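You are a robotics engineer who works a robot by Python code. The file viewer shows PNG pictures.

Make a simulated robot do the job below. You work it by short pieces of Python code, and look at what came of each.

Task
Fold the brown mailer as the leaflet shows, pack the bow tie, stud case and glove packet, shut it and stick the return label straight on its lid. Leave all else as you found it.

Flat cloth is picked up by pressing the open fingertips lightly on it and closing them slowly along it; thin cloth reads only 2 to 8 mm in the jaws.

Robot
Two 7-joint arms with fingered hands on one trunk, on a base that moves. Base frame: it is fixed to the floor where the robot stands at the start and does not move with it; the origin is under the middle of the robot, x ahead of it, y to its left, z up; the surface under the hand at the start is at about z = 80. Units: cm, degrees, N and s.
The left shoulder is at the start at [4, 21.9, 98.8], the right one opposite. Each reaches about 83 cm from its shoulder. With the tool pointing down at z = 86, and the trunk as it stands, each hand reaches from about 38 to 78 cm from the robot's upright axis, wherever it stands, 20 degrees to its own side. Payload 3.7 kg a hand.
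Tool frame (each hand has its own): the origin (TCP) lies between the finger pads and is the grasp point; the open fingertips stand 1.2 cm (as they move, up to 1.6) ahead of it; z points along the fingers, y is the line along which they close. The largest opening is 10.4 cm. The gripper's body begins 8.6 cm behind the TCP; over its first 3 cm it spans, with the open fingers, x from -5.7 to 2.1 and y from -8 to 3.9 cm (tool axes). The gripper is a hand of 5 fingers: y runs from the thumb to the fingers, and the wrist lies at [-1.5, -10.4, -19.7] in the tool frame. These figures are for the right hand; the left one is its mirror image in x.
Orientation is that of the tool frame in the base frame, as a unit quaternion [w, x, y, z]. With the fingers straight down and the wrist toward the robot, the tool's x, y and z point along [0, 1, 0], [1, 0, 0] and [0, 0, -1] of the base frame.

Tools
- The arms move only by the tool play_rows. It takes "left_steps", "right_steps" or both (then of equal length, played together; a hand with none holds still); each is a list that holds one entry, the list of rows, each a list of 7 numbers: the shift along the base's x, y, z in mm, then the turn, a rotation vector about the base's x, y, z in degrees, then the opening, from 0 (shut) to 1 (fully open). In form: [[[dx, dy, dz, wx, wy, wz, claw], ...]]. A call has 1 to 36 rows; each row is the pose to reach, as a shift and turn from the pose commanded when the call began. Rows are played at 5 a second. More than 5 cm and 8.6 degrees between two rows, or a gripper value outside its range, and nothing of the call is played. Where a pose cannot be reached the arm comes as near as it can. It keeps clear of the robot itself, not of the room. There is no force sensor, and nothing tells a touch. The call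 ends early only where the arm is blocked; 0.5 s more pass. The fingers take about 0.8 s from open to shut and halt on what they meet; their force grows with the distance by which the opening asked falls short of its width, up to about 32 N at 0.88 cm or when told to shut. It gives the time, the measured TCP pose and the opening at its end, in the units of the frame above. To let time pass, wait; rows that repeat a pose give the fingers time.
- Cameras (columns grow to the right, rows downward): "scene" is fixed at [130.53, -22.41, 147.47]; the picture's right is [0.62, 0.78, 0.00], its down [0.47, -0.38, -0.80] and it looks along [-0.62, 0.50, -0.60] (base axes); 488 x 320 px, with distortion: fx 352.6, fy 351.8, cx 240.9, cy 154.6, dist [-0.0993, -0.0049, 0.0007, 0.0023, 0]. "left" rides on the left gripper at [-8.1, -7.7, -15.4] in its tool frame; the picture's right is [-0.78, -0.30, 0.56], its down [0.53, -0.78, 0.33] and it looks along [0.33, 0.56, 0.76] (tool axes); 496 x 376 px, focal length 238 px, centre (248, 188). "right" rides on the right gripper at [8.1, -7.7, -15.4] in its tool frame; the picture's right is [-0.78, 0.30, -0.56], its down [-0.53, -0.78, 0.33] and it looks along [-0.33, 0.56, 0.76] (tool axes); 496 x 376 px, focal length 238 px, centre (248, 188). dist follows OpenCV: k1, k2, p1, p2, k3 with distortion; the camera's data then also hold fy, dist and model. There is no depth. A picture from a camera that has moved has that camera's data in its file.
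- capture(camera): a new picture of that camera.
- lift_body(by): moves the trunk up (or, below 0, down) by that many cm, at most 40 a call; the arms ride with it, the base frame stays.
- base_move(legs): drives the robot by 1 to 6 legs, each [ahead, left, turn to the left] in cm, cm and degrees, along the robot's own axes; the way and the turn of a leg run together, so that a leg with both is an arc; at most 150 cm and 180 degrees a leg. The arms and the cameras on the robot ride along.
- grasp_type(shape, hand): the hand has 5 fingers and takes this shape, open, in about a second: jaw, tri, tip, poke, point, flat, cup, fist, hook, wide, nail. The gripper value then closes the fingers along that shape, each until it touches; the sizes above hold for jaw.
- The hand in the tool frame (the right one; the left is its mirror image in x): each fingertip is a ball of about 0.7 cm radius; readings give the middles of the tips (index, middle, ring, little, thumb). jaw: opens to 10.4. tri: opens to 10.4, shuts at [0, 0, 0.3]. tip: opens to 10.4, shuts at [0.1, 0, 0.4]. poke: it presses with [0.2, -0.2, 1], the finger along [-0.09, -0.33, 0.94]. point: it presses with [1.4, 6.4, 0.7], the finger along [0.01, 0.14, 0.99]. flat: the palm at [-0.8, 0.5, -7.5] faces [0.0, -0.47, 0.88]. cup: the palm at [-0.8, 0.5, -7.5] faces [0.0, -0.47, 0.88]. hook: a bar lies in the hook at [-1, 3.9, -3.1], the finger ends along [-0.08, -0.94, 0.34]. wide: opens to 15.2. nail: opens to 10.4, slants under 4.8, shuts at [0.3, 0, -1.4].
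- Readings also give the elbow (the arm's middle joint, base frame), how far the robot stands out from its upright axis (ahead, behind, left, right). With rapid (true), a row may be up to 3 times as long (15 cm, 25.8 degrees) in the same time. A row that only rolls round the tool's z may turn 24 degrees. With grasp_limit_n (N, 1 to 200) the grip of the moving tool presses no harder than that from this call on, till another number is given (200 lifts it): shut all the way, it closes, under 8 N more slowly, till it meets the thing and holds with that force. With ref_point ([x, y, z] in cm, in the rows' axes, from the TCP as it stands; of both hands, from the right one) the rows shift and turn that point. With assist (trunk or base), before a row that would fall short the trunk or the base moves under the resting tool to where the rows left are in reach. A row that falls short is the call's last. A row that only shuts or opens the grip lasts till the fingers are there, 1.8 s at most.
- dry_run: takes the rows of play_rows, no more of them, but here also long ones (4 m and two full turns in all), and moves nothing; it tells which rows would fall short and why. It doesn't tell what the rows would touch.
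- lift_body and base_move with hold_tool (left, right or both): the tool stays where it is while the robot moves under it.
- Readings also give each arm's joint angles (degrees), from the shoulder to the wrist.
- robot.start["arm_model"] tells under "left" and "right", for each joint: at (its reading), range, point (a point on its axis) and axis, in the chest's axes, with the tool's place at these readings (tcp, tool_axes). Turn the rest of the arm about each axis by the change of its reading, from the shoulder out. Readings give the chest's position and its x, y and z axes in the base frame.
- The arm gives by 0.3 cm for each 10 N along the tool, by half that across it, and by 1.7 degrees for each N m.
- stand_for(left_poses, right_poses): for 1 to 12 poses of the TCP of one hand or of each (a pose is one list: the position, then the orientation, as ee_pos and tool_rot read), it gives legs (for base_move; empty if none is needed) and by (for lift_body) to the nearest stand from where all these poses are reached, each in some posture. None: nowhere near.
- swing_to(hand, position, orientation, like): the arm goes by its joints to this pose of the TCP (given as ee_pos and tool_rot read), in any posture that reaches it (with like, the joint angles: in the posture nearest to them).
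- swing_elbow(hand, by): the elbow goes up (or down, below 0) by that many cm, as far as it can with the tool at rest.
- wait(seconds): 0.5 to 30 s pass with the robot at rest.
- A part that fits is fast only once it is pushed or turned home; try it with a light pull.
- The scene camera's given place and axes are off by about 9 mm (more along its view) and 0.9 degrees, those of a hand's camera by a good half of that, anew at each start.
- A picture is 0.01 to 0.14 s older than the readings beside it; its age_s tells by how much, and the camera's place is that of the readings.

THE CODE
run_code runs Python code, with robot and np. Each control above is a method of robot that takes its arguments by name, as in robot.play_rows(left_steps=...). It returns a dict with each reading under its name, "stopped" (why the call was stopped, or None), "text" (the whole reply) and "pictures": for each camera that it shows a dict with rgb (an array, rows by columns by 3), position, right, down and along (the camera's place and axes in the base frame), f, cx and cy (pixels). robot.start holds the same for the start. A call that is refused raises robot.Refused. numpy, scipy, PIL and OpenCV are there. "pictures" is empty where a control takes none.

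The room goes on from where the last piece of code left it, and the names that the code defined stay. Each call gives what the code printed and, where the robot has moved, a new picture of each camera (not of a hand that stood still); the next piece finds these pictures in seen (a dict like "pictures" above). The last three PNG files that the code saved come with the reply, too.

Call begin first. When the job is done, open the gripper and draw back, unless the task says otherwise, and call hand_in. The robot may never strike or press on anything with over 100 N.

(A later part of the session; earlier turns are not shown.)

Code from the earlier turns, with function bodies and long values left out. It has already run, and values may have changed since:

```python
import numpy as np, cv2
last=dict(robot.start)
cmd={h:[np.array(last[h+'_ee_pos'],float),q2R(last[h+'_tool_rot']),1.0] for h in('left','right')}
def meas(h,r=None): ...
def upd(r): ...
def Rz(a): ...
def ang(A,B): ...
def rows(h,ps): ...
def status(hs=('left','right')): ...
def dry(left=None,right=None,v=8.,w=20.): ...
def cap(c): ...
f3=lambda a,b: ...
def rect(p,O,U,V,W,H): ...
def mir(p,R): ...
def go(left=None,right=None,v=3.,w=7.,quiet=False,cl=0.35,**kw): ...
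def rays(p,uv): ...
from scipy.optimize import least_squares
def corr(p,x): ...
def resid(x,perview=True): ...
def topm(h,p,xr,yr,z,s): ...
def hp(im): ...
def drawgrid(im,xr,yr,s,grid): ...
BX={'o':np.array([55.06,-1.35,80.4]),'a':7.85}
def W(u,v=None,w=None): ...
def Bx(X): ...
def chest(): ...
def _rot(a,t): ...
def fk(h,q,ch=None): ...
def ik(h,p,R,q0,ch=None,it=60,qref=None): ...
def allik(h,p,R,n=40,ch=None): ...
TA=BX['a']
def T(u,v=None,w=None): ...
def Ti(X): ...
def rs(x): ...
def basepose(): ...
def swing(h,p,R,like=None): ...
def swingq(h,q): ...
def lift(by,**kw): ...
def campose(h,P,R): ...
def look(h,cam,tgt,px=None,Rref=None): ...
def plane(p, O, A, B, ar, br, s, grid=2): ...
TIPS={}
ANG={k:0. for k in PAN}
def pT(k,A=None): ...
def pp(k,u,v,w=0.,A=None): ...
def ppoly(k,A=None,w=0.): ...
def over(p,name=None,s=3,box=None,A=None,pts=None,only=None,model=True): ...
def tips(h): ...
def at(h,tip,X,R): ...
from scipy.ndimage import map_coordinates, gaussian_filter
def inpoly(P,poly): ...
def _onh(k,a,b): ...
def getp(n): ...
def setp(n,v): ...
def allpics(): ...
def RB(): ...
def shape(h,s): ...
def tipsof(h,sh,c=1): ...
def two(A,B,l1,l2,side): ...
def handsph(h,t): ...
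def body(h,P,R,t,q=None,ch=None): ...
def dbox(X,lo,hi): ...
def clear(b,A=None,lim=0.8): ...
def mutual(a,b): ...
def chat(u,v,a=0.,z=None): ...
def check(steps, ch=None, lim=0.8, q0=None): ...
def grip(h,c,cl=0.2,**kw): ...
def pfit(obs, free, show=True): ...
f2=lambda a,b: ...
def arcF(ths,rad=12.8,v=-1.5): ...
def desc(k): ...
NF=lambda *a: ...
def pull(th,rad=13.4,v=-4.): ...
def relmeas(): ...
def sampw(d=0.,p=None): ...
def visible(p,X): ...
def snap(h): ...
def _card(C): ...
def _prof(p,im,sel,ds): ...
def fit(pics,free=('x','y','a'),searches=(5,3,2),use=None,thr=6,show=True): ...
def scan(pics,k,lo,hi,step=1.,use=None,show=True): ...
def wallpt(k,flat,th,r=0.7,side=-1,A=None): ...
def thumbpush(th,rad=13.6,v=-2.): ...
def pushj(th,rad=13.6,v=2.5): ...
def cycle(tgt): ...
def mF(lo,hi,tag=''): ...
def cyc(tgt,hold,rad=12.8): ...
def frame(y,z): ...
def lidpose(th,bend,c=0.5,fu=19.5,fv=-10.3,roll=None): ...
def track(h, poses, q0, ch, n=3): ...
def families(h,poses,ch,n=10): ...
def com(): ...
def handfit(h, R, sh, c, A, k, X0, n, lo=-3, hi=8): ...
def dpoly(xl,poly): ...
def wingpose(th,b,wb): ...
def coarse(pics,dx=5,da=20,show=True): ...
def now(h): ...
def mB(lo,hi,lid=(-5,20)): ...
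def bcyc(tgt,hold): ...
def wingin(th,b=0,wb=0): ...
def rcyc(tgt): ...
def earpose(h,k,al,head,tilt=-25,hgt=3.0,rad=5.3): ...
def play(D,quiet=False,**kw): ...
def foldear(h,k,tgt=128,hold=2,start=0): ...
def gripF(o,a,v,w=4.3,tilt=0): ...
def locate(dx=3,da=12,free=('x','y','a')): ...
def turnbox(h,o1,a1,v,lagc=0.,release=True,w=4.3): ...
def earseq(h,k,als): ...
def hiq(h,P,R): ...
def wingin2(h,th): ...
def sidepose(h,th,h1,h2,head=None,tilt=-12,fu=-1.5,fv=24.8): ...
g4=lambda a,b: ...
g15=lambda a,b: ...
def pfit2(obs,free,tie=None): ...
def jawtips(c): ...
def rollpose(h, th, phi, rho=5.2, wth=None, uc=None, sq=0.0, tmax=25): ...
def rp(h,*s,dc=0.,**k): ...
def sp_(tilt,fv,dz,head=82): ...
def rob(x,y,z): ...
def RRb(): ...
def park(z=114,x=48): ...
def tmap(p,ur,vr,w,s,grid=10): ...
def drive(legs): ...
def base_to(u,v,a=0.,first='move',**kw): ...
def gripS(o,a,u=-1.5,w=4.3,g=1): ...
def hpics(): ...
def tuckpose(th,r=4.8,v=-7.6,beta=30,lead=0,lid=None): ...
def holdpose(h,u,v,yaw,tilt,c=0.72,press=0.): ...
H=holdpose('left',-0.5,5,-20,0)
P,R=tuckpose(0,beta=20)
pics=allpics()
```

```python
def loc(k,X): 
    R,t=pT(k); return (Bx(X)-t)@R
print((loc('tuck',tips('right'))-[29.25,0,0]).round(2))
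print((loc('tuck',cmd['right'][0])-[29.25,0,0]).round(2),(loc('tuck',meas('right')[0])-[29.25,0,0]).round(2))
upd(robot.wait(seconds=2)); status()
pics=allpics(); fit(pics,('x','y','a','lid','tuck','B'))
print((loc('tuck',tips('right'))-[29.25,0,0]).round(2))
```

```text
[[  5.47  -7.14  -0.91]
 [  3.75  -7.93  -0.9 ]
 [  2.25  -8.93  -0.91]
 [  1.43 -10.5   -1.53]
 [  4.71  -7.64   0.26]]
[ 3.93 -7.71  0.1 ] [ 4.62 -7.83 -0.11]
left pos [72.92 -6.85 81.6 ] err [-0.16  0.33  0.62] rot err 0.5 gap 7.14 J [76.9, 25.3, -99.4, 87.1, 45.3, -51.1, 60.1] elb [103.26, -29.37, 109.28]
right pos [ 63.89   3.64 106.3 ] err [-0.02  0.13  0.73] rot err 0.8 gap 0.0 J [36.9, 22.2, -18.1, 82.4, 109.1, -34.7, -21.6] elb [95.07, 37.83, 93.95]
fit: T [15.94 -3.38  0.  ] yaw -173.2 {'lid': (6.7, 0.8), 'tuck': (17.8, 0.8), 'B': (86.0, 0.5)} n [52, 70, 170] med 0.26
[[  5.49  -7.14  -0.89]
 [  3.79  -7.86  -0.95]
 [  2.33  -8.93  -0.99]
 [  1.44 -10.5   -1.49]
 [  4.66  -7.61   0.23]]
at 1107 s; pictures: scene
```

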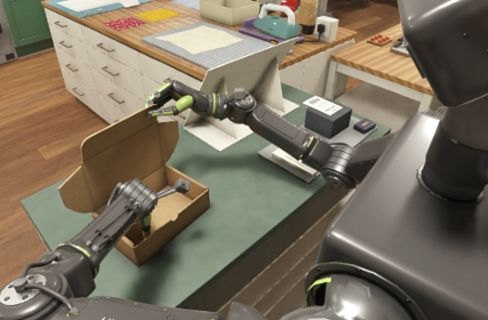

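```python
ANG['lid']=-1.1; ANG['B']=87.3
go(right=[tuckpose(t,beta=20,lead=l) for t,l in((30,0),(15,0),(5,0))],v=0.8,w=3,quiet=True)
grip('right',0.4,cl=0.1)
P,R=cmd['right'][:2]; go(right=[(P-6*R[:,2],R)],v=2,quiet=True)
shape('right','tip'); grip('right',0.4,cl=0.15)
pics=allpics(); ANG['tuck']=5; fit(pics,('x','y','a','lid','tuck','B'))
P,R=meas('right')[:2]; print(((tips('right')-P)@R).round(2)); print(tipsof('right','tip',0.4))
check([{'left':(*H,'jaw',0.72),'right':(*tuckpose(t,beta=20,lead=l),'tip',0.03),'A':{'tuck':t}} for t,l in((5,0),(5,25),(30,20),(60,5),(85,-5),(105,-15))])
```

```text
fit: T [15.92 -3.37  0.  ] yaw -173.3 {'lid': (1.4, 1.0), 'tuck': (1.5, 1.2), 'B': (86.6, 0.5)} n [50, 107, 174] med 0.26
[[ 0.03  2.61  0.46]
 [-0.83 -0.42 -4.68]
 [-2.45 -0.68 -5.65]
 [-3.6  -0.75 -6.28]
 [ 0.03 -2.87  0.34]]
[[ 0.276  2.692  0.394]
 [-0.91  -0.4   -5.   ]
 [-2.49  -0.67  -5.91 ]
 [-3.61  -0.84  -6.32 ]
 [-0.06  -2.648  0.206]]
0 {'tuck': 5}  L [57, 25, -70, 88, 36, -64, 42] {'base': ('mid2', 0.1), 'table': ('mid2', 0.2)} R [56, 31, -37, 78, 88, -44, 40] {'tuck': ('th2', -0.1)} M('cam', 'th2', 18.5)
1 {'tuck': 5}  L [57, 25, -70, 88, 36, -64, 42] {'base': ('mid2', 0.1), 'table': ('mid2', 0.2)} R [45, 24, -23, 79, 96, -37, 4] {'tuck': ('th2', -0.3)} M('cam', 'th1', 17.9)
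2 {'tuck': 30}  L [57, 25, -70, 88, 36, -64, 42] {'base': ('mid2', 0.1), 'table': ('mid2', 0.2)} R [36, 13, -7, 79, 103, -44, -31] {'tuck': ('th2', -0.2)} M('cam', 'th1', 15.9)
3 {'tuck': 60}  L [57, 25, -70, 88, 36, -64, 42] {'base': ('mid2', 0.1), 'table': ('mid2', 0.2)} R [32, 5, 3, 76, 110, -55, -56] {'tuck': ('th2', -0.2)} M('cam', 'th1', 14.1)
4 {'tuck': 85}  L [57, 25, -70, 88, 36, -64, 42] {'base': ('mid2', 0.1), 'table': ('mid2', 0.2)} R [34, 1, 9, 65, 117, -69, -79] {'tuck': ('th2', -0.1)} M('cam', 'th2', 13.4)
5 {'tuck': 105}  L [57, 25, -70, 88, 36, -64, 42] {'base': ('mid2', 0.1), 'table': ('mid2', 0.2)} R [38, 1, 11, 53, 121, -79, -95] {'tuck': ('th2', -0.1)} M('palm', 'th2', 12.9)
at 1119 s; pictures: scene, right
```

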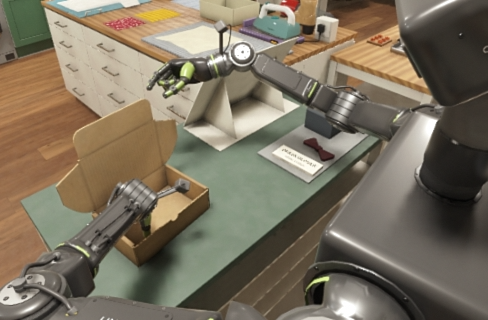

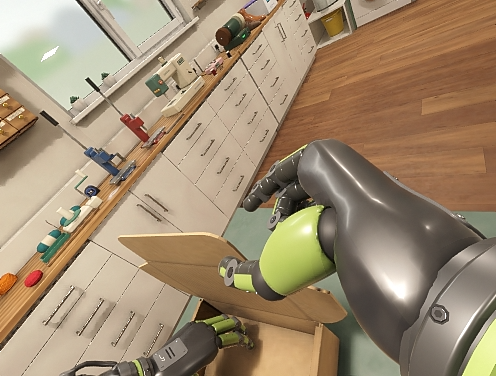

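```python
t0=float(ANG['tuck'])
P,R=tuckpose(t0,beta=20,lead=20,v=-7.9)
go(right=[(P-5*R[:,2],R),(P,R)],v=1.5,quiet=True)
grip('right',0,cl=0.08,grasp_limit_n=25); print('gap',last['right_finger_gap'])
ANG['lid']=3.
for t,l in((10,25),(20,25),(32,20),(45,12)):
    go(right=[tuckpose(t,beta=20,lead=l,v=-7.9)],v=0.6,w=3,quiet=True)
    e=meas('right')[0]-cmd['right'][0]; print(t,e.round(2))
    if np.linalg.norm(e)>0.7: break
pics=allpics(); ANG['tuck']=t-5; scan(pics,'tuck',0,70,3); fit(pics,('x','y','a','lid','tuck','B'))
print((loc('tuck',tips('right'))-[29.25,0,0]).round(2))
over(pics[1],'a.png',2,pts=tips('right')); over(pics[2],'b.png',4,(20,60,260,280)); status()
```

```text
gap 0.91
10 [ 0.08  0.09 -0.08]
20 [-0.05  0.15 -0.04]
32 [0.16 0.2  0.18]
45 [0.2  0.34 0.58]
scan tuck 27.0 per cam [ 0. 18. 36.] contrast 1.3
fit: T [15.9  -3.39  0.  ] yaw -172.9 {'lid': (10.6, 1.0), 'tuck': (16.6, 1.0), 'B': (86.4, 0.6)} n [50, 69, 168] med 0.26
[[  4.98  -7.91  -0.63]
 [  5.39 -14.07   0.94]
 [  4.15 -15.19   0.3 ]
 [  3.29 -16.2   -0.09]
 [  4.48  -8.11   0.45]]
left pos [72.91 -6.98 81.45] err [-0.17  0.2   0.47] rot err 0.5 gap 7.12 J [76.9, 25.3, -99.4, 87.1, 45.3, -51.1, 60.1] elb [103.22, -29.4, 109.26]
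right pos [ 65.02   4.31 105.98] err [0.2  0.34 0.58] rot err 0.9 gap 0.83 J [33.0, 14.4, -8.2, 79.2, 117.7, -43.8, -48.5] elb [96.79, 34.16, 91.65]
at 1128 s; pictures: scene, right, a.png, b.png
```

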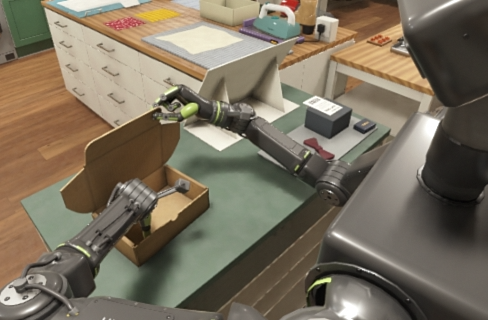

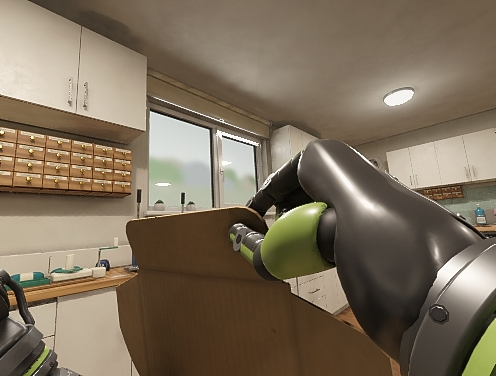

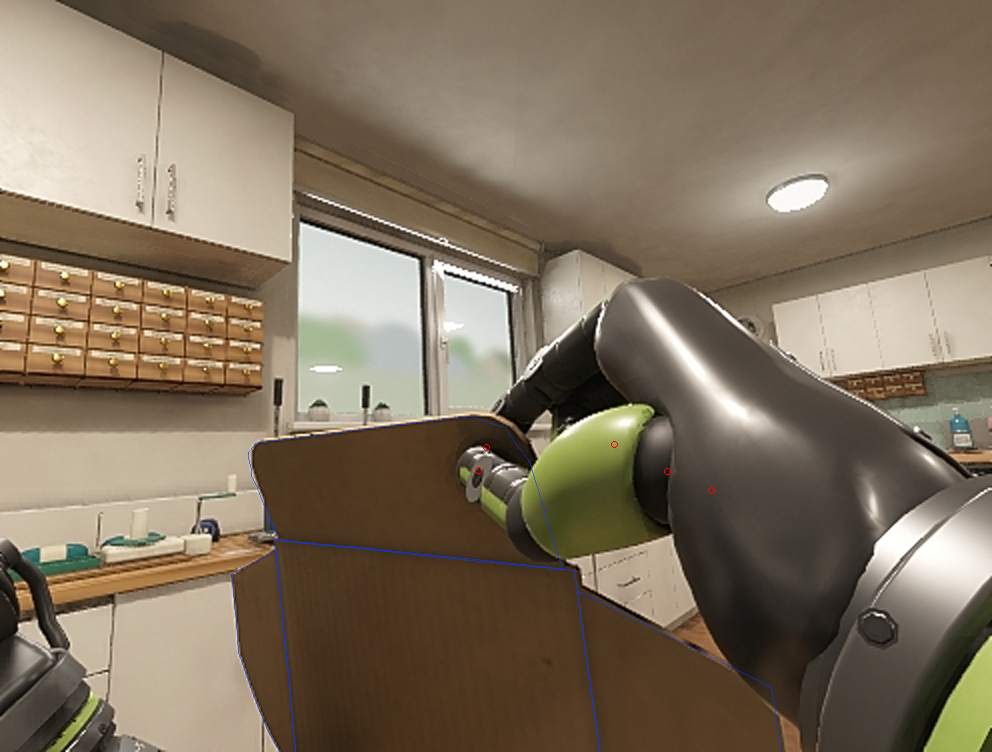

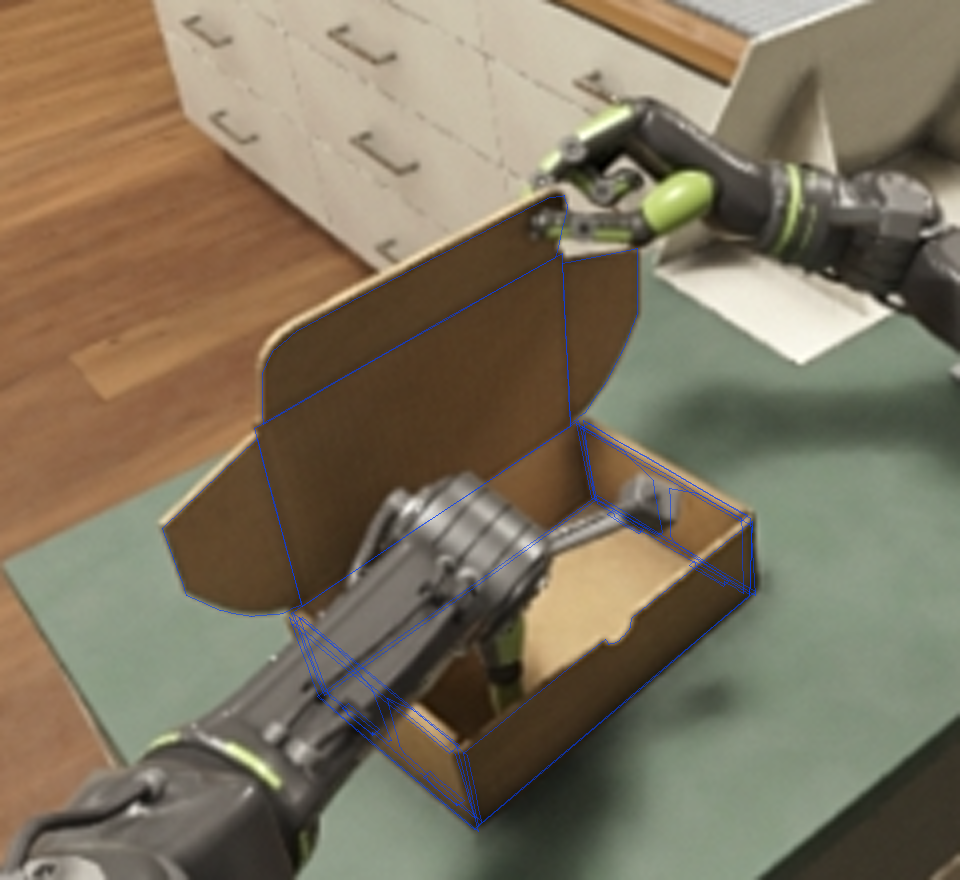

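```python
ANG['lid']=3.; ANG['B']=86.5
for t,l in((49,10),(53,8),(57,6),(61,4),(65,2)):
    go(right=[tuckpose(t,beta=20,lead=l,v=-7.9)],v=0.6,w=3,quiet=True)
    e=meas('right')[0]-cmd['right'][0]; print(t,e.round(2),round(ang(meas('right')[1],cmd['right'][1]),1))
    if np.linalg.norm(e)>0.9: break
pics=allpics(); pfit_=None
def fit2(pics,ks,rng,free=('x','y','a')):
    best=None
    sm=[gaussian_filter(p['rgb'].astype(float),(0.7,0.7,0)) for p in pics]
    return None
# angles from the pinch point: lid/tuck chain through the TCP
def chain(h,r=4.6):
    X=Bx(tips(h)[[0,4]].mean(0))
    def f(x):
        A=dict(ANG); A['lid'],A['tuck']=x; return (Bx(pp('tuck',29.25+r,X[1],-0.15,A))-X)[[0,2]]
    s=least_squares(f,[3,50]); return s.x
ANG['lid'],ANG['tuck']=chain('right'); print(ANG['lid'],ANG['tuck'])
fit(pics,('x','y','a','lid','tuck','B'))
print((loc('tuck',tips('right'))-[29.25,0,0]).round(2))
over(pics[1],'a.png',2,pts=tips('right')); over(pics[2],'b.png',4,(20,60,260,280)); status()
```

```text
49 [0.13 0.34 0.81] 0.8
53 [0.23 0.29 0.75] 0.7
57 [-0.    0.1   0.05] 0.5
61 [0.15 0.18 0.16] 0.6
65 [0.16 0.16 0.12] 0.5
5.133294945890091 59.6792516297872
fit: T [15.9  -3.42  0.  ] yaw -173.0 {'lid': (3.0, 1.1), 'tuck': (62.4, 0.8), 'B': (86.8, 0.6)} n [44, 49, 160] med 0.31
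[[  5.15  -7.8   -0.5 ]
 [  6.18 -13.89   0.39]
 [  4.79 -15.01   0.42]
 [  3.85 -16.02   0.48]
 [  4.85  -8.06   0.51]]
left pos [72.88 -6.98 81.45] err [-0.2   0.2   0.47] rot err 0.4 gap 7.17 J [76.9, 25.3, -99.4, 87.3, 45.2, -51.2, 60.2] elb [102.87, -29.22, 109.08]
right pos [ 65.8    4.3  104.17] err [0.16 0.16 0.12] rot err 0.5 gap 1.0 J [31.7, 9.6, -2.8, 74.0, 122.2, -53.5, -65.3] elb [97.62, 32.18, 90.48]
at 1131 s; pictures: scene, right, a.png, b.png
```

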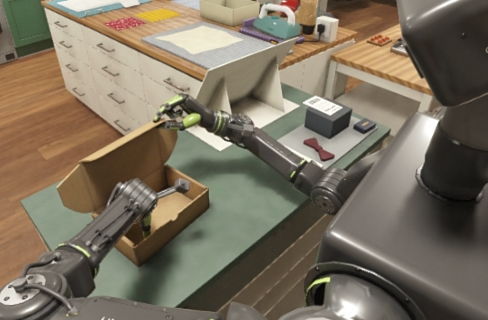

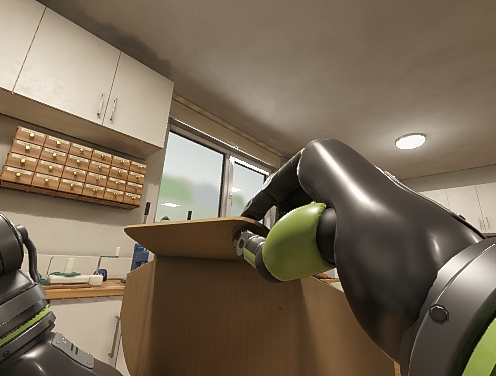

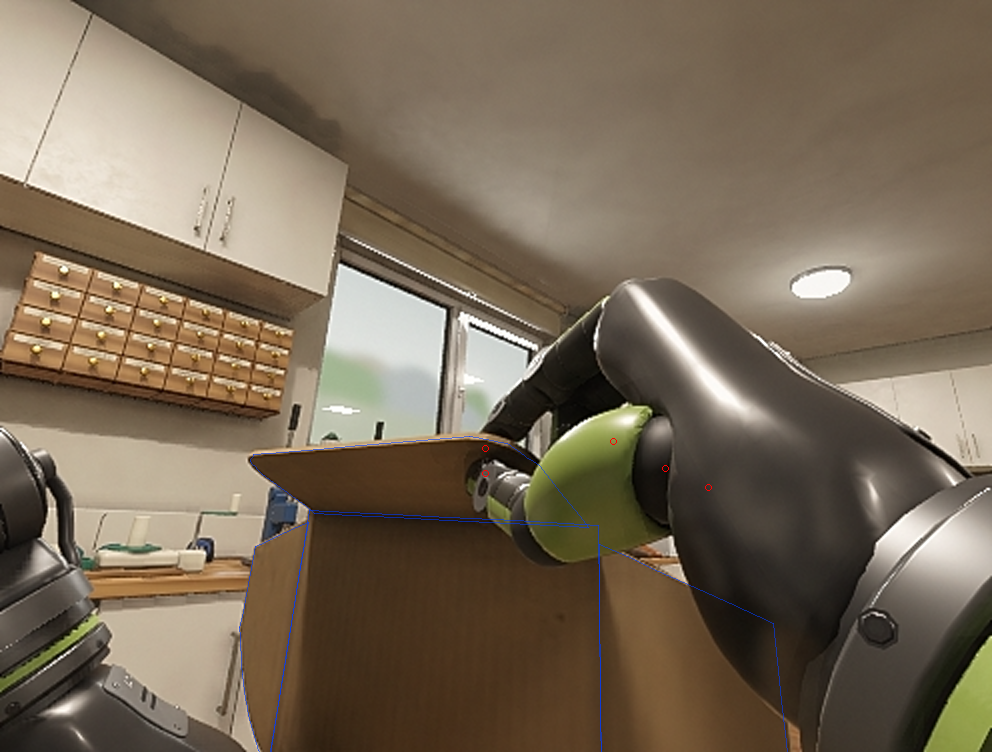

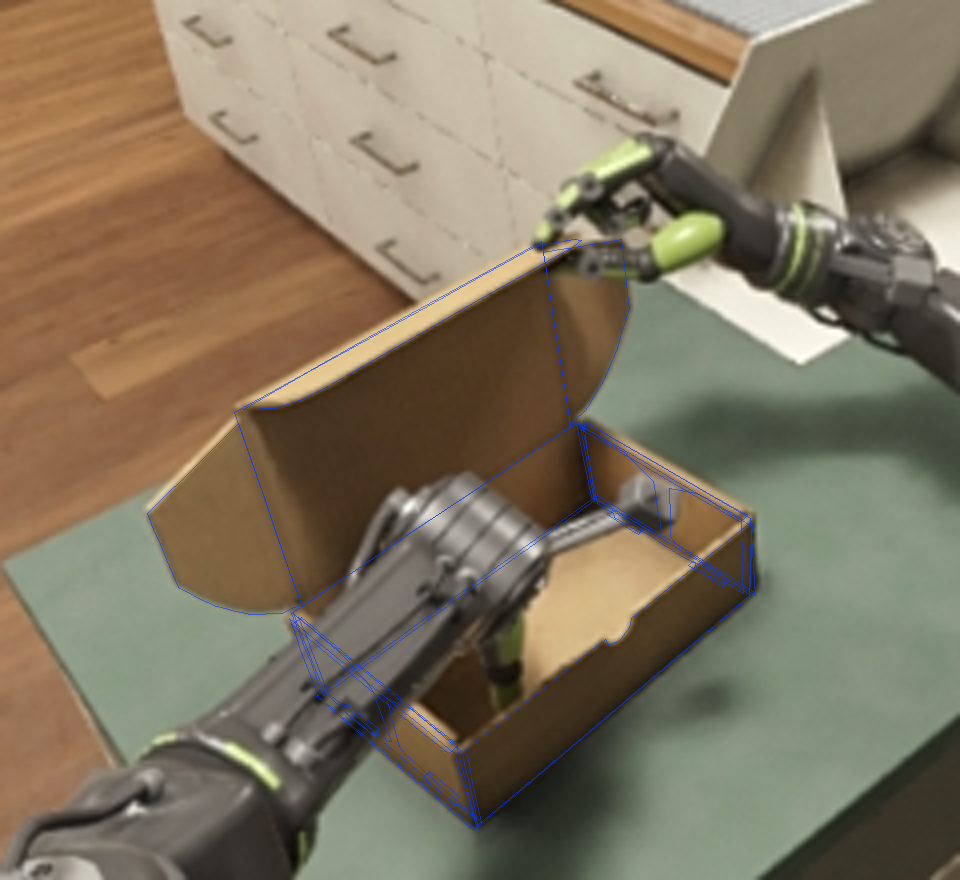

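```python
ANG['lid']=2.
go(right=[tuckpose(t,beta=20,lead=l,v=-7.9) for t,l in((75,-2),(85,-6),(95,-12),(106,-18))],v=0.8,w=3,quiet=True)
print((meas('right')[0]-cmd['right'][0]).round(2), chain('right',5.0))
pa=allpics()
ANG['lid']=2.
go(right=[tuckpose(t,beta=20,lead=l,v=-7.9) for t,l in((95,-12),(85,-6),(75,-2))],v=0.8,w=3,quiet=True)
grip('right',0.45,cl=0.1)
P,R=cmd['right'][:2]; go(right=[(P-6*R[:,2],R)],v=1.5,quiet=True)
ANG['tuck']=104; fit(pa,('x','y','a','lid','tuck','B'))
pics=allpics(); ANG['tuck']=70; scan(pics,'tuck',45,100,2); fit(pics,('x','y','a','lid','tuck','B'))
over(pics[1],'a.png',2,pts=tips('right')); over(pics[2],'b.png',4,(20,60,260,280)); status()
```

```text
[0.28 0.18 0.12] [  2.61013301 104.45594989]
fit: T [15.9  -3.39  0.  ] yaw -172.8 {'lid': (1.0, 1.5), 'tuck': (103.7, 0.6), 'B': (87.0, 1.0)} n [42, 54, 156] med 0.36
scan tuck 69.0 per cam [45. 69. 69.] contrast 4.2
fit: T [15.89 -3.42  0.  ] yaw -172.9 {'lid': (-4.1, 1.4), 'tuck': (71.2, 0.5), 'B': (89.1, 0.9)} n [43, 67, 168] med 0.31
left pos [72.86 -6.97 81.45] err [-0.22  0.21  0.47] rot err 0.5 gap 7.17 J [77.0, 25.4, -99.4, 87.5, 45.1, -51.3, 60.3] elb [102.88, -29.69, 109.27]
right pos [ 66.31  10.04 103.8 ] err [ 0.12 -0.05 -0.17] rot err 0.2 gap 4.53 J [29.5, 14.4, 1.6, 74.0, 127.9, -61.0, -69.6] elb [98.48, 35.11, 90.24]
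at 1138 s; pictures: scene, right, a.png, b.png
```

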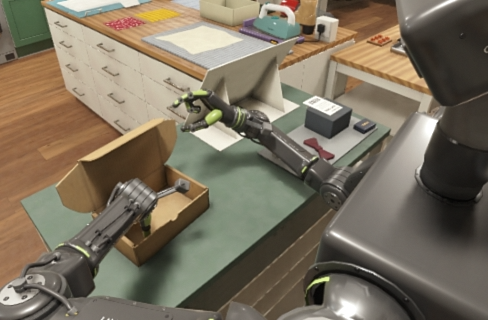

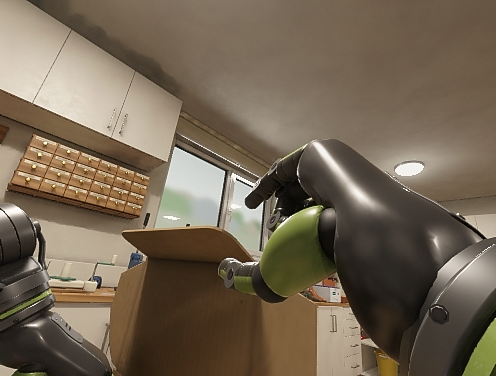

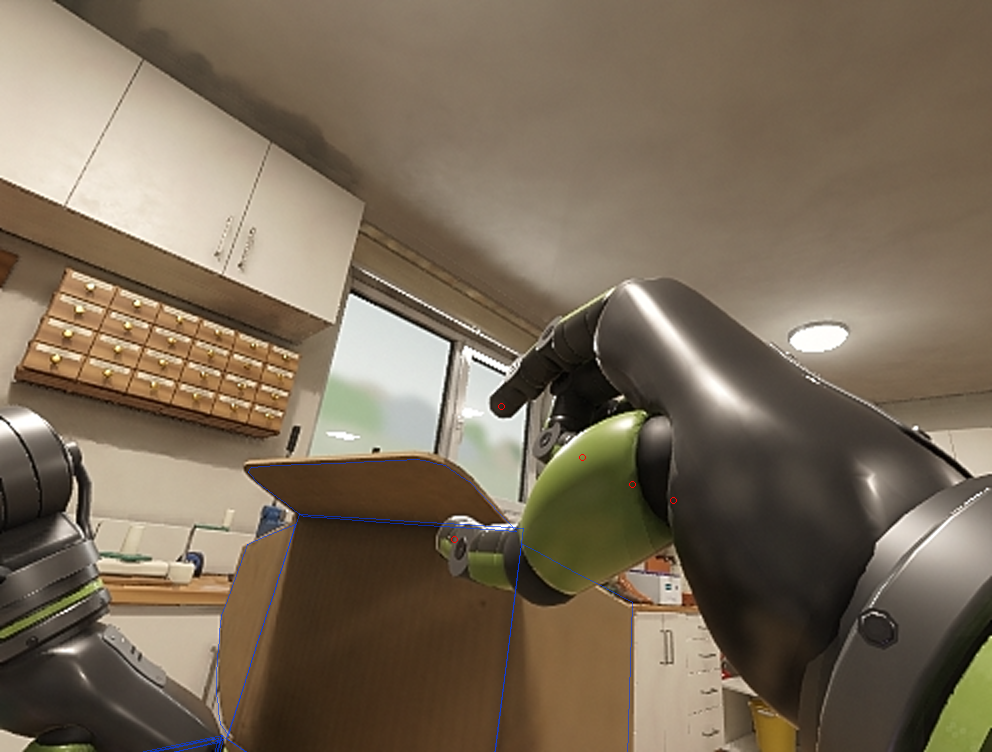

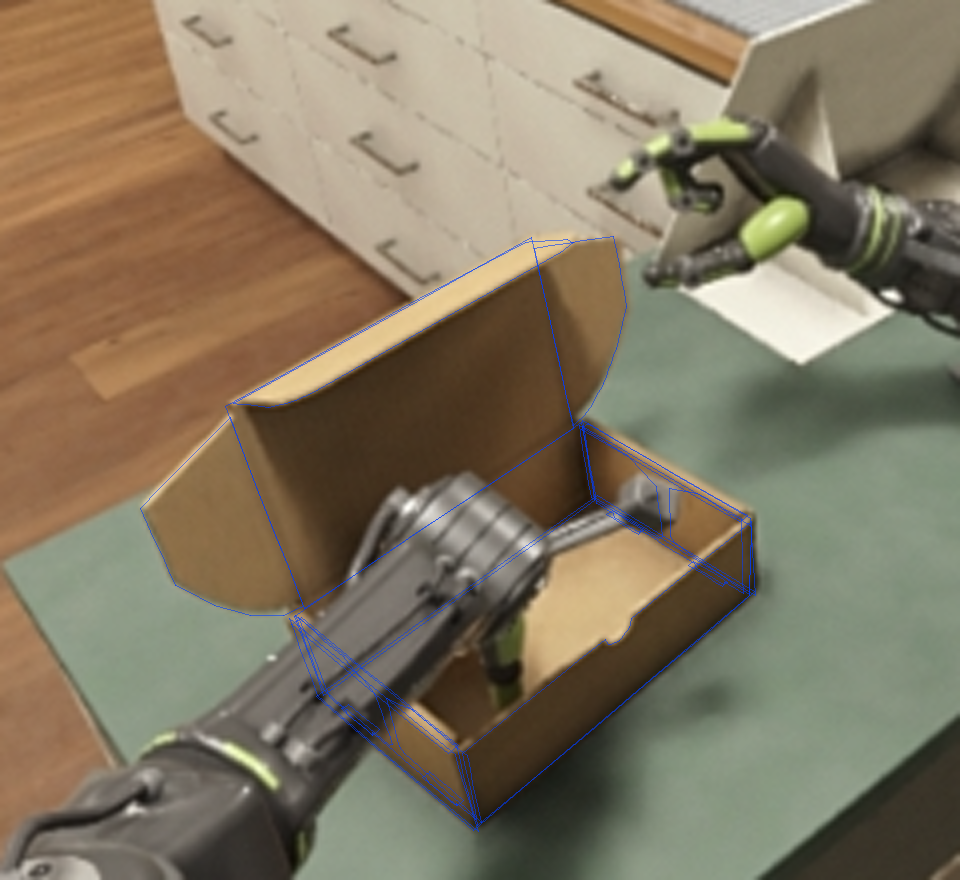

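```python
P,R=cmd['right'][:2]
Rs=RB()@frame([1,0,0],[0,np.cos(np.radians(30)),-np.sin(np.radians(30))])
go(right=[(W(np.array([8,-24,22.])),Rs)],v=2.5,quiet=True)
shape('right','poke')
P,R=meas('right')[:2]; print(((tips('right')-P)@R).round(2)); print(tipsof('right','poke'))
def pokew(h,th,r=4.6,hh=5.5,lid=None,down=30,off=0.):
    g=1 if h=='left' else -1; k='wL' if g>0 else 'wR'; A=dict(ANG); A[k]=th
    if lid is not None: A['lid']=lid
    yaw=g*np.interp(th,[0,60,130],[0,10,45])
    R=RB()@Rz(yaw)@frame([1,0,0],[0,-g*np.cos(np.radians(down)),-np.sin(np.radians(down))])
    t=tipsof(h,'poke')[0]
    return at(h,t,pp(k,14.6+hh,g*(10.7+r),-0.3-0.65-off,A),R),R
check([{'left':(*H,'jaw',0.72),'right':(*pokew('right',t),'poke',1),'A':{'wR':t}} for t in (0,20,45,70,90,110,128)],lim=1.2)
```

```text
[[ 0.24  0.12  0.25]
 [-0.96 -0.4  -4.66]
 [-2.51 -0.67 -5.46]
 [-3.72 -0.88 -6.14]
 [ 0.64 -0.27 -4.1 ]]
[[ 0.12  0.57  0.52]
 [-0.87 -0.31 -4.46]
 [-2.47 -0.75 -5.19]
 [-3.84 -0.8  -5.58]
 [ 1.06 -0.03 -3.92]]
0 {'wR': 0}  L [57, 25, -70, 88, 36, -64, 42] {'base': ('mid2', 0.1), 'B': ('ring1', 0.9), 'table': ('mid2', 0.2)} R [48, 32, -33, 65, 94, -48, 17] {'wR': ('idx2', -0.0)} M('palm', 'idx2', 17.9)
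1 {'wR': 20}  L [57, 25, -70, 88, 36, -64, 42] {'base': ('mid2', 0.1), 'B': ('ring1', 0.9), 'table': ('mid2', 0.2)} R [44, 37, -36, 75, 91, -42, 26] {'wR': ('idx2', 0.0)} M('palm', 'idx2', 17.4)
2 {'wR': 45}  L [57, 25, -70, 88, 36, -64, 42] {'base': ('mid2', 0.1), 'B': ('ring1', 0.9), 'table': ('mid2', 0.2)} R [42, 42, -41, 85, 82, -35, 42] {'wR': ('idx2', -0.0)} M('palm', 'idx2', 16.2)
3 {'wR': 70}  L [57, 25, -70, 88, 36, -64, 42] {'base': ('mid2', 0.1), 'B': ('ring1', 0.9), 'table': ('mid2', 0.2)} R [34, 39, -34, 96, 56, -37, 65] {'wR': ('idx2', 0.0)} M('cam', 'th1', 14.4)
4 {'wR': 90}  L [57, 25, -70, 88, 36, -64, 42] {'base': ('mid2', 0.1), 'B': ('ring1', 0.9), 'table': ('mid2', 0.2)} R [25, 26, -21, 104, 31, -49, 75] {'wR': ('idx2', -0.0)} M('cam', 'th1', 11.3)
5 {'wR': 110}  L [57, 25, -70, 88, 36, -64, 42] {'base': ('mid2', 0.1), 'B': ('ring1', 0.9), 'table': ('mid2', 0.2)} R [21, 14, -19, 108, 10, -57, 83] {'wR': ('idx2', -0.0)} M('cam', 'th1', 8.5)
6 {'wR': 128}  L [57, 25, -70, 88, 36, -64, 42] {'base': ('mid2', 0.1), 'B': ('ring1', 0.9), 'table': ('mid2', 0.2)} R [21, 8, -22, 108, -7, -61, 93] {'wR': ('idx2', -0.0)} M('cam', 'th1', 6.6)
at 1143 s; pictures: scene, right
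```

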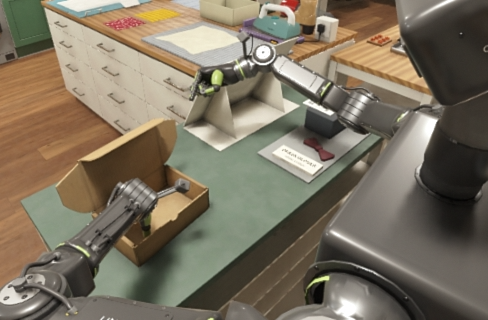

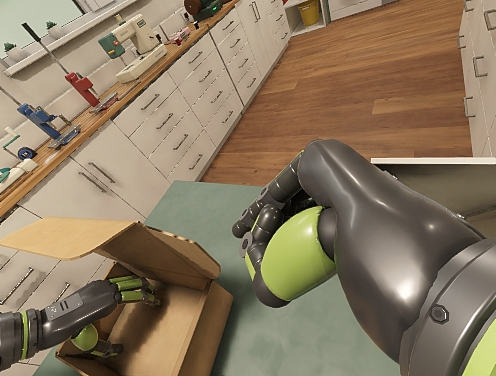

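```python
grip('right',1.0,cl=0.3); upd(robot.wait(seconds=0.5))
P,R=meas('right')[:2]; print(((tips('right')-P)@R).round(2))
s=pokew('right',2,off=1.5)
go(right=[(s[0]+RB()@[1,-5,1],s[1]),s],v=2,quiet=True)
go(right=[pokew('right',t) for t in (2,10,20,30)],v=0.6,quiet=True)
print((meas('right')[0]-cmd['right'][0]).round(2))
pics=allpics(); ANG['lid']+=6; ANG['wR']=15; scan(pics,'lid',-8,30,2); scan(pics,'wR',0,50,3); fit(pics,('x','y','a','lid','wR','B','tuck'))
over(pics[1],'a.png',2,pts=tips('right')); over(pics[2],'b.png',4,(20,60,260,280)); status()
```

```text
[[ 0.24  0.12  0.25]
 [-0.96 -0.4  -4.66]
 [-2.51 -0.67 -5.46]
 [-3.72 -0.88 -6.14]
 [ 0.64 -0.27 -4.1 ]]
[ 0.04  0.18 -0.15]
scan lid 4.0 per cam [-8.  4.  4.] contrast 2.4
scan wR 33.0 per cam [ 0. 33. 24.] contrast 1.9
fit: T [15.87 -3.31  0.  ] yaw -174.1 {'lid': (0.4, 0.8), 'wR': (27.8, 0.8), 'B': (92.2, 0.5), 'tuck': (66.9, 0.8)} n [45, 73, 164] med 0.31
left pos [73.07 -6.74 81.48] err [-0.01  0.44  0.5 ] rot err 0.6 gap 7.12 J [76.9, 25.5, -99.4, 87.7, 44.9, -51.1, 60.4] elb [102.88, -29.69, 109.27]
right pos [61.64 11.12 92.97] err [ 0.04  0.18 -0.15] rot err 0.2 gap 0.02 J [43.1, 40.3, -38.5, 78.9, 89.8, -38.7, 30.9] elb [93.88, 46.23, 99.07]
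at 1149 s; pictures: scene, right, a.png, b.png
```

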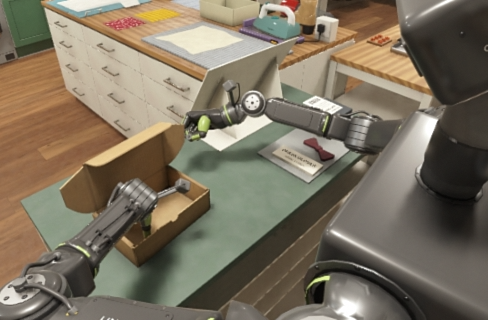

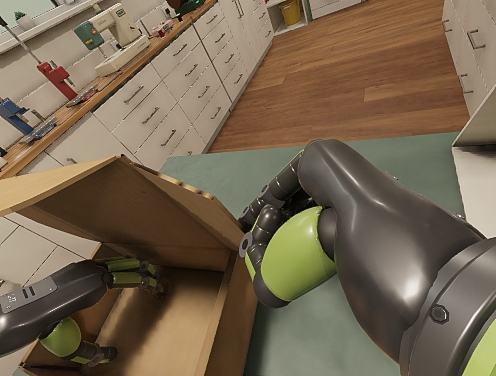

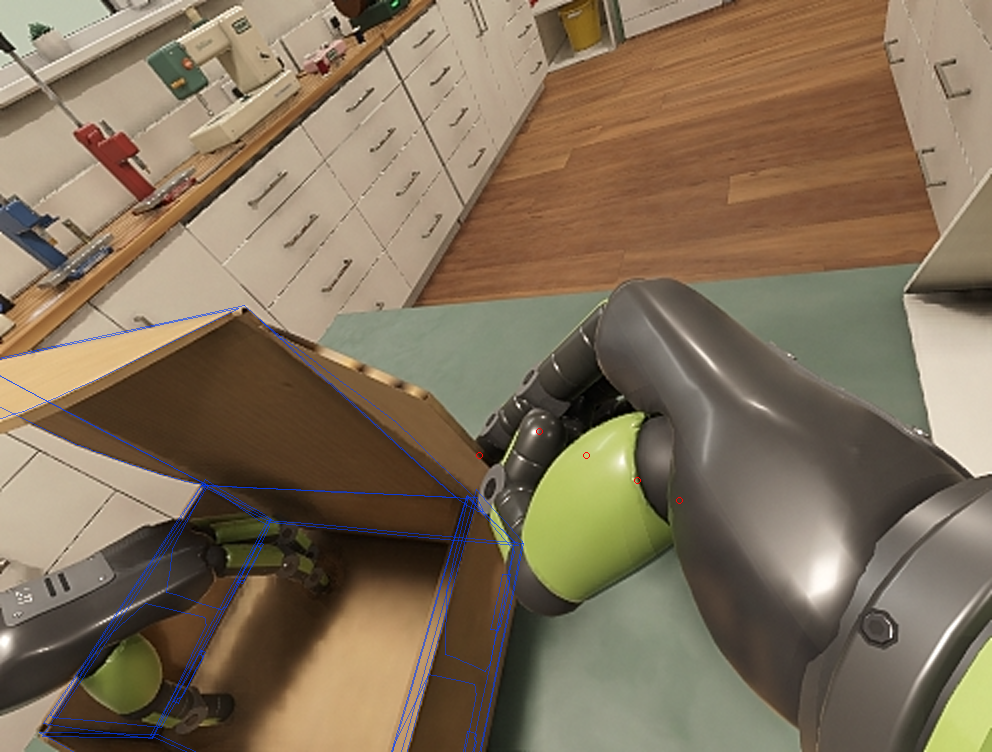

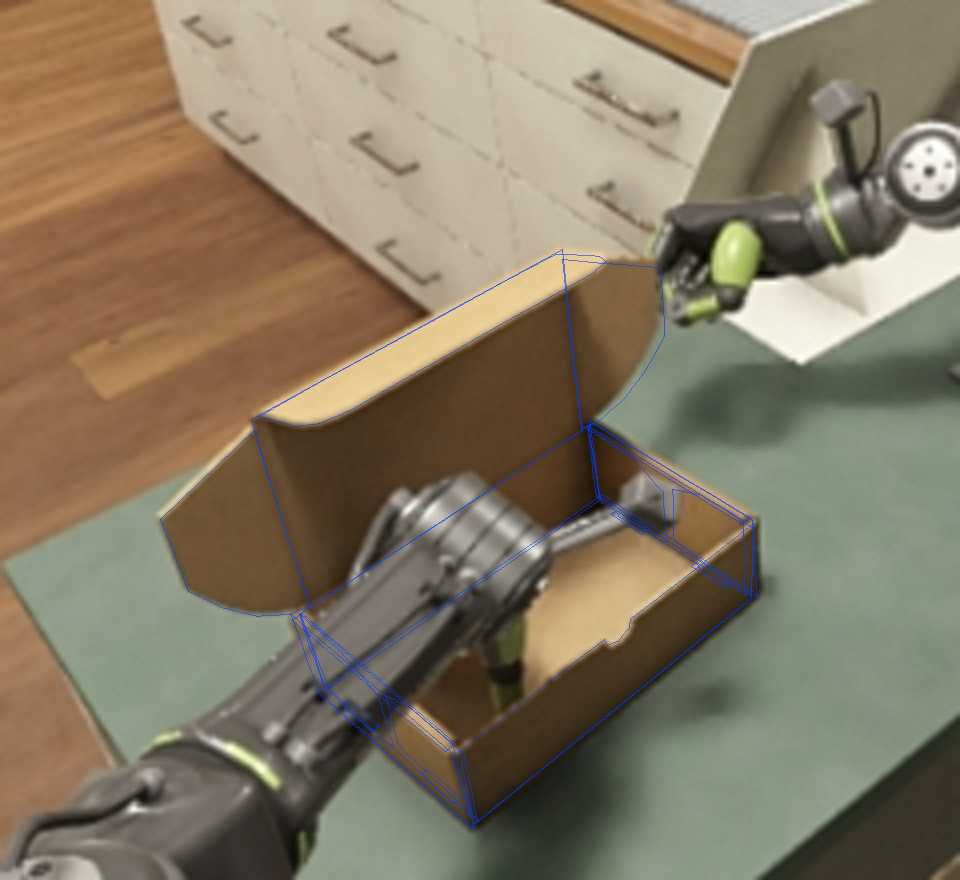

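```python
TIPS['poke',1]=np.array([[0.24,0.12,0.25],[-0.96,-0.4,-4.66],[-2.51,-0.67,-5.46],[-3.72,-0.88,-6.14],[0.64,-0.27,-4.1]])
BX['o'],BX['a']=T(15.89,-3.42,0),TA-173.0; ANG.update(B=90,lid=-2,tuck=71)
go(right=[pokew('right',t) for t in (40,50,60)],v=0.6,quiet=True)
print((meas('right')[0]-cmd['right'][0]).round(2))
pics=allpics(); ANG['wR']=50; scan(pics,'lid',-8,30,2); fit(pics,('x','y','a','lid','B'),use=NF('wR')); scan(pics,'wR',0,80,3); fit(pics,('x','y','a','lid','wR','B'))
over(pics[1],'a.png',2,pts=tips('right')); over(pics[2],'b.png',4,(20,60,260,280)); status()
print(loc('wR',tips('right')[0]).round(2))
```

```text
[0.14 0.31 0.07]
scan lid 6.0 per cam [-8.  0.  4.] contrast 2.4
fit: T [16.41 -4.    0.  ] yaw -177.4 {'lid': (-0.2, 0.8), 'B': (93.0, 0.6)} n [28, 71, 137] med 0.37
scan wR 33.0 per cam [ 0. 39. 36.] contrast 2.4
fit: T [16.42 -4.14  0.  ] yaw -177.4 {'lid': (0.6, 0.9), 'wR': (33.4, 0.6), 'B': (92.3, 0.7)} n [45, 88, 158] med 0.46
left pos [72.97 -6.99 81.49] err [-0.11  0.19  0.51] rot err 0.6 gap 7.13 J [76.9, 25.6, -99.4, 87.7, 44.7, -51.2, 60.6] elb [103.53, -29.4, 109.4]
right pos [64.02 10.27 92.96] err [0.14 0.31 0.07] rot err 0.3 gap 0.02 J [40.3, 44.4, -42.2, 89.8, 74.7, -31.7, 51.4] elb [95.3, 48.0, 99.13]
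[ 20.33 -14.6   -0.85]
at 1150 s; pictures: scene, right, a.png, b.png
```

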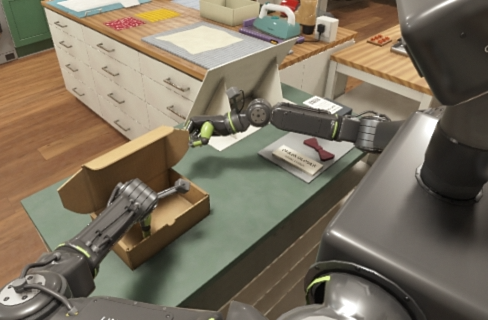

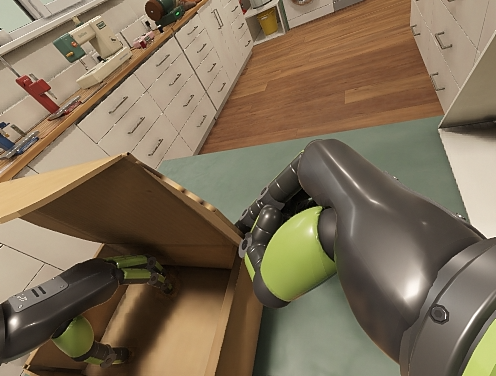

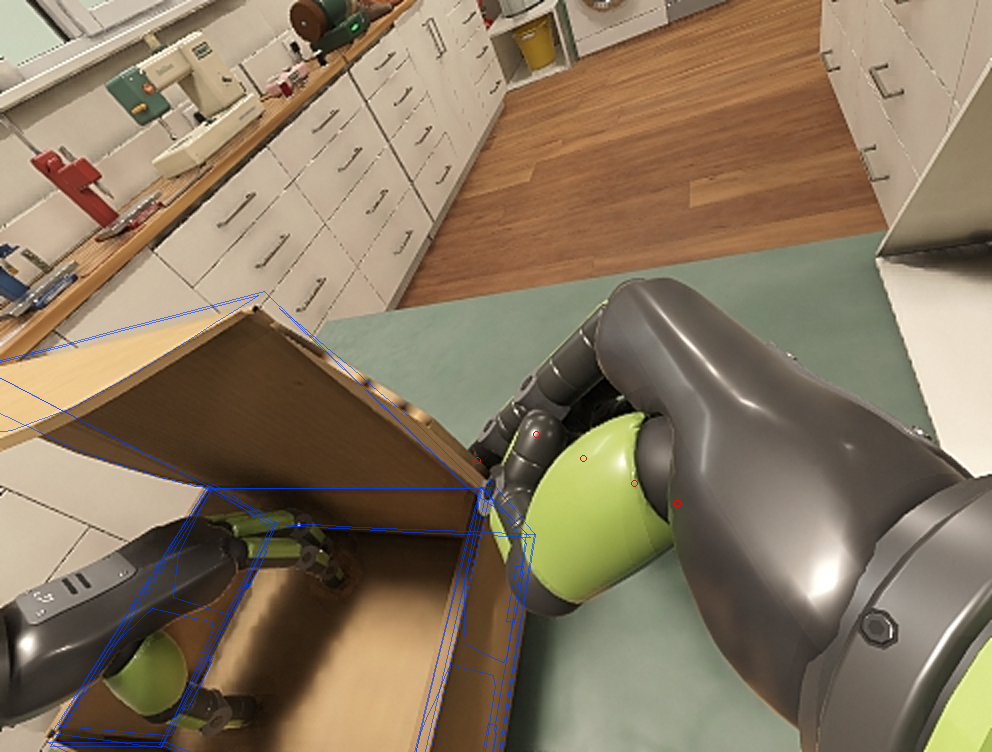

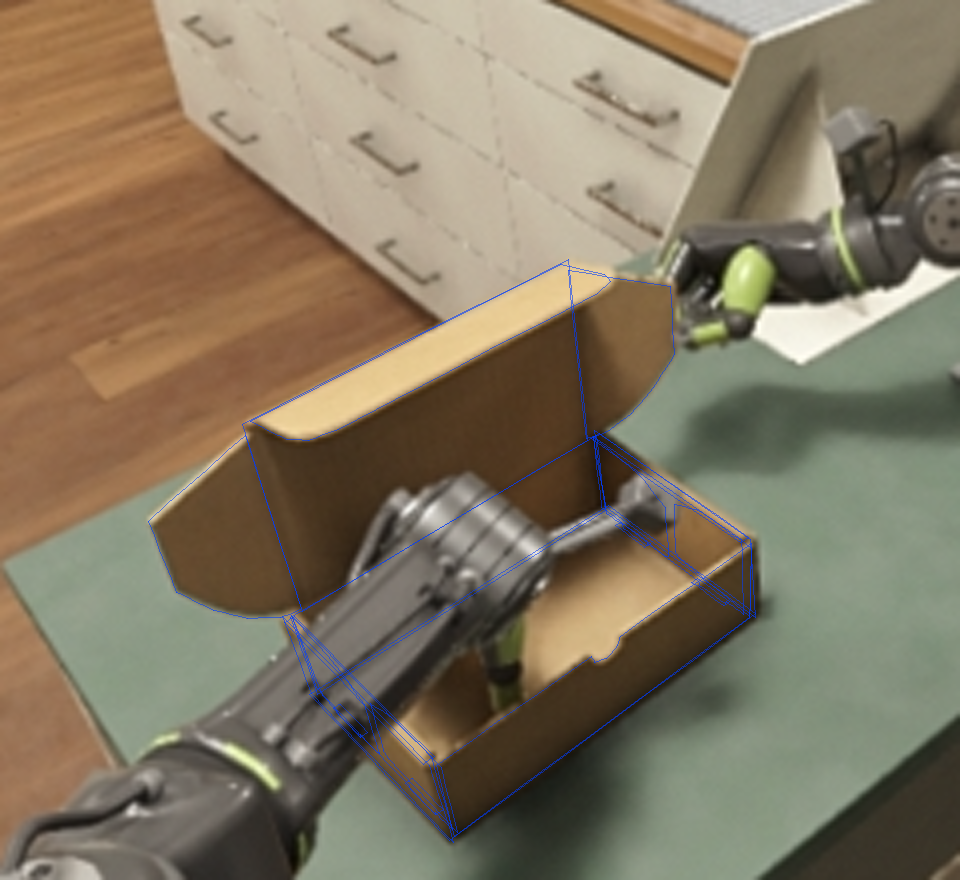

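```python
go(left=[(cmd['left'][0]+[0,0,-0.3],None)],v=0.3,quiet=True)
ANG.update(B=91.5,lid=0)
go(right=[pokew('right',t) for t in (45,55,65,75,85)],v=0.6,quiet=True)
print((meas('right')[0]-cmd['right'][0]).round(2))
pics=allpics(); ANG['wR']=80; fit(pics,('x','y','a','lid','B'),use=NF('wR')); scan(pics,'wR',40,100,3); fit(pics,('x','y','a','lid','wR','B'))
over(pics[1],'a.png',2,pts=tips('right')); over(pics[2],'b.png',4,(20,60,260,280)); status()
print(loc('wR',tips('right')[0]).round(2))
```

```text
[-0.01  0.25 -0.01]
fit: T [16.6  -4.08  0.  ] yaw -180.2 {'lid': (-4.2, 1.1), 'B': (94.8, 0.9)} n [44, 40, 93] med 0.51
scan wR 85.0 per cam [40. 85. 85.] contrast 1.9
fit: T [16.59 -4.08  0.  ] yaw -180.3 {'lid': (-8.5, 1.2), 'wR': (82.7, 0.7), 'B': (98.1, 0.9)} n [42, 49, 104] med 0.53
left pos [73.  -6.7 81.5] err [-0.08  0.48  0.82] rot err 0.9 gap 7.11 J [76.8, 25.5, -99.3, 87.6, 44.8, -50.9, 60.4] elb [103.23, -29.52, 109.41]
right pos [67.29  8.56 92.63] err [-0.01  0.25 -0.01] rot err 0.4 gap 0.02 J [25.7, 35.6, -31.3, 108.4, 24.3, -45.7, 92.6] elb [99.46, 45.33, 93.07]
[ 20.34 -14.88  -0.68]
at 1154 s; pictures: scene, right, a.png, b.png
```

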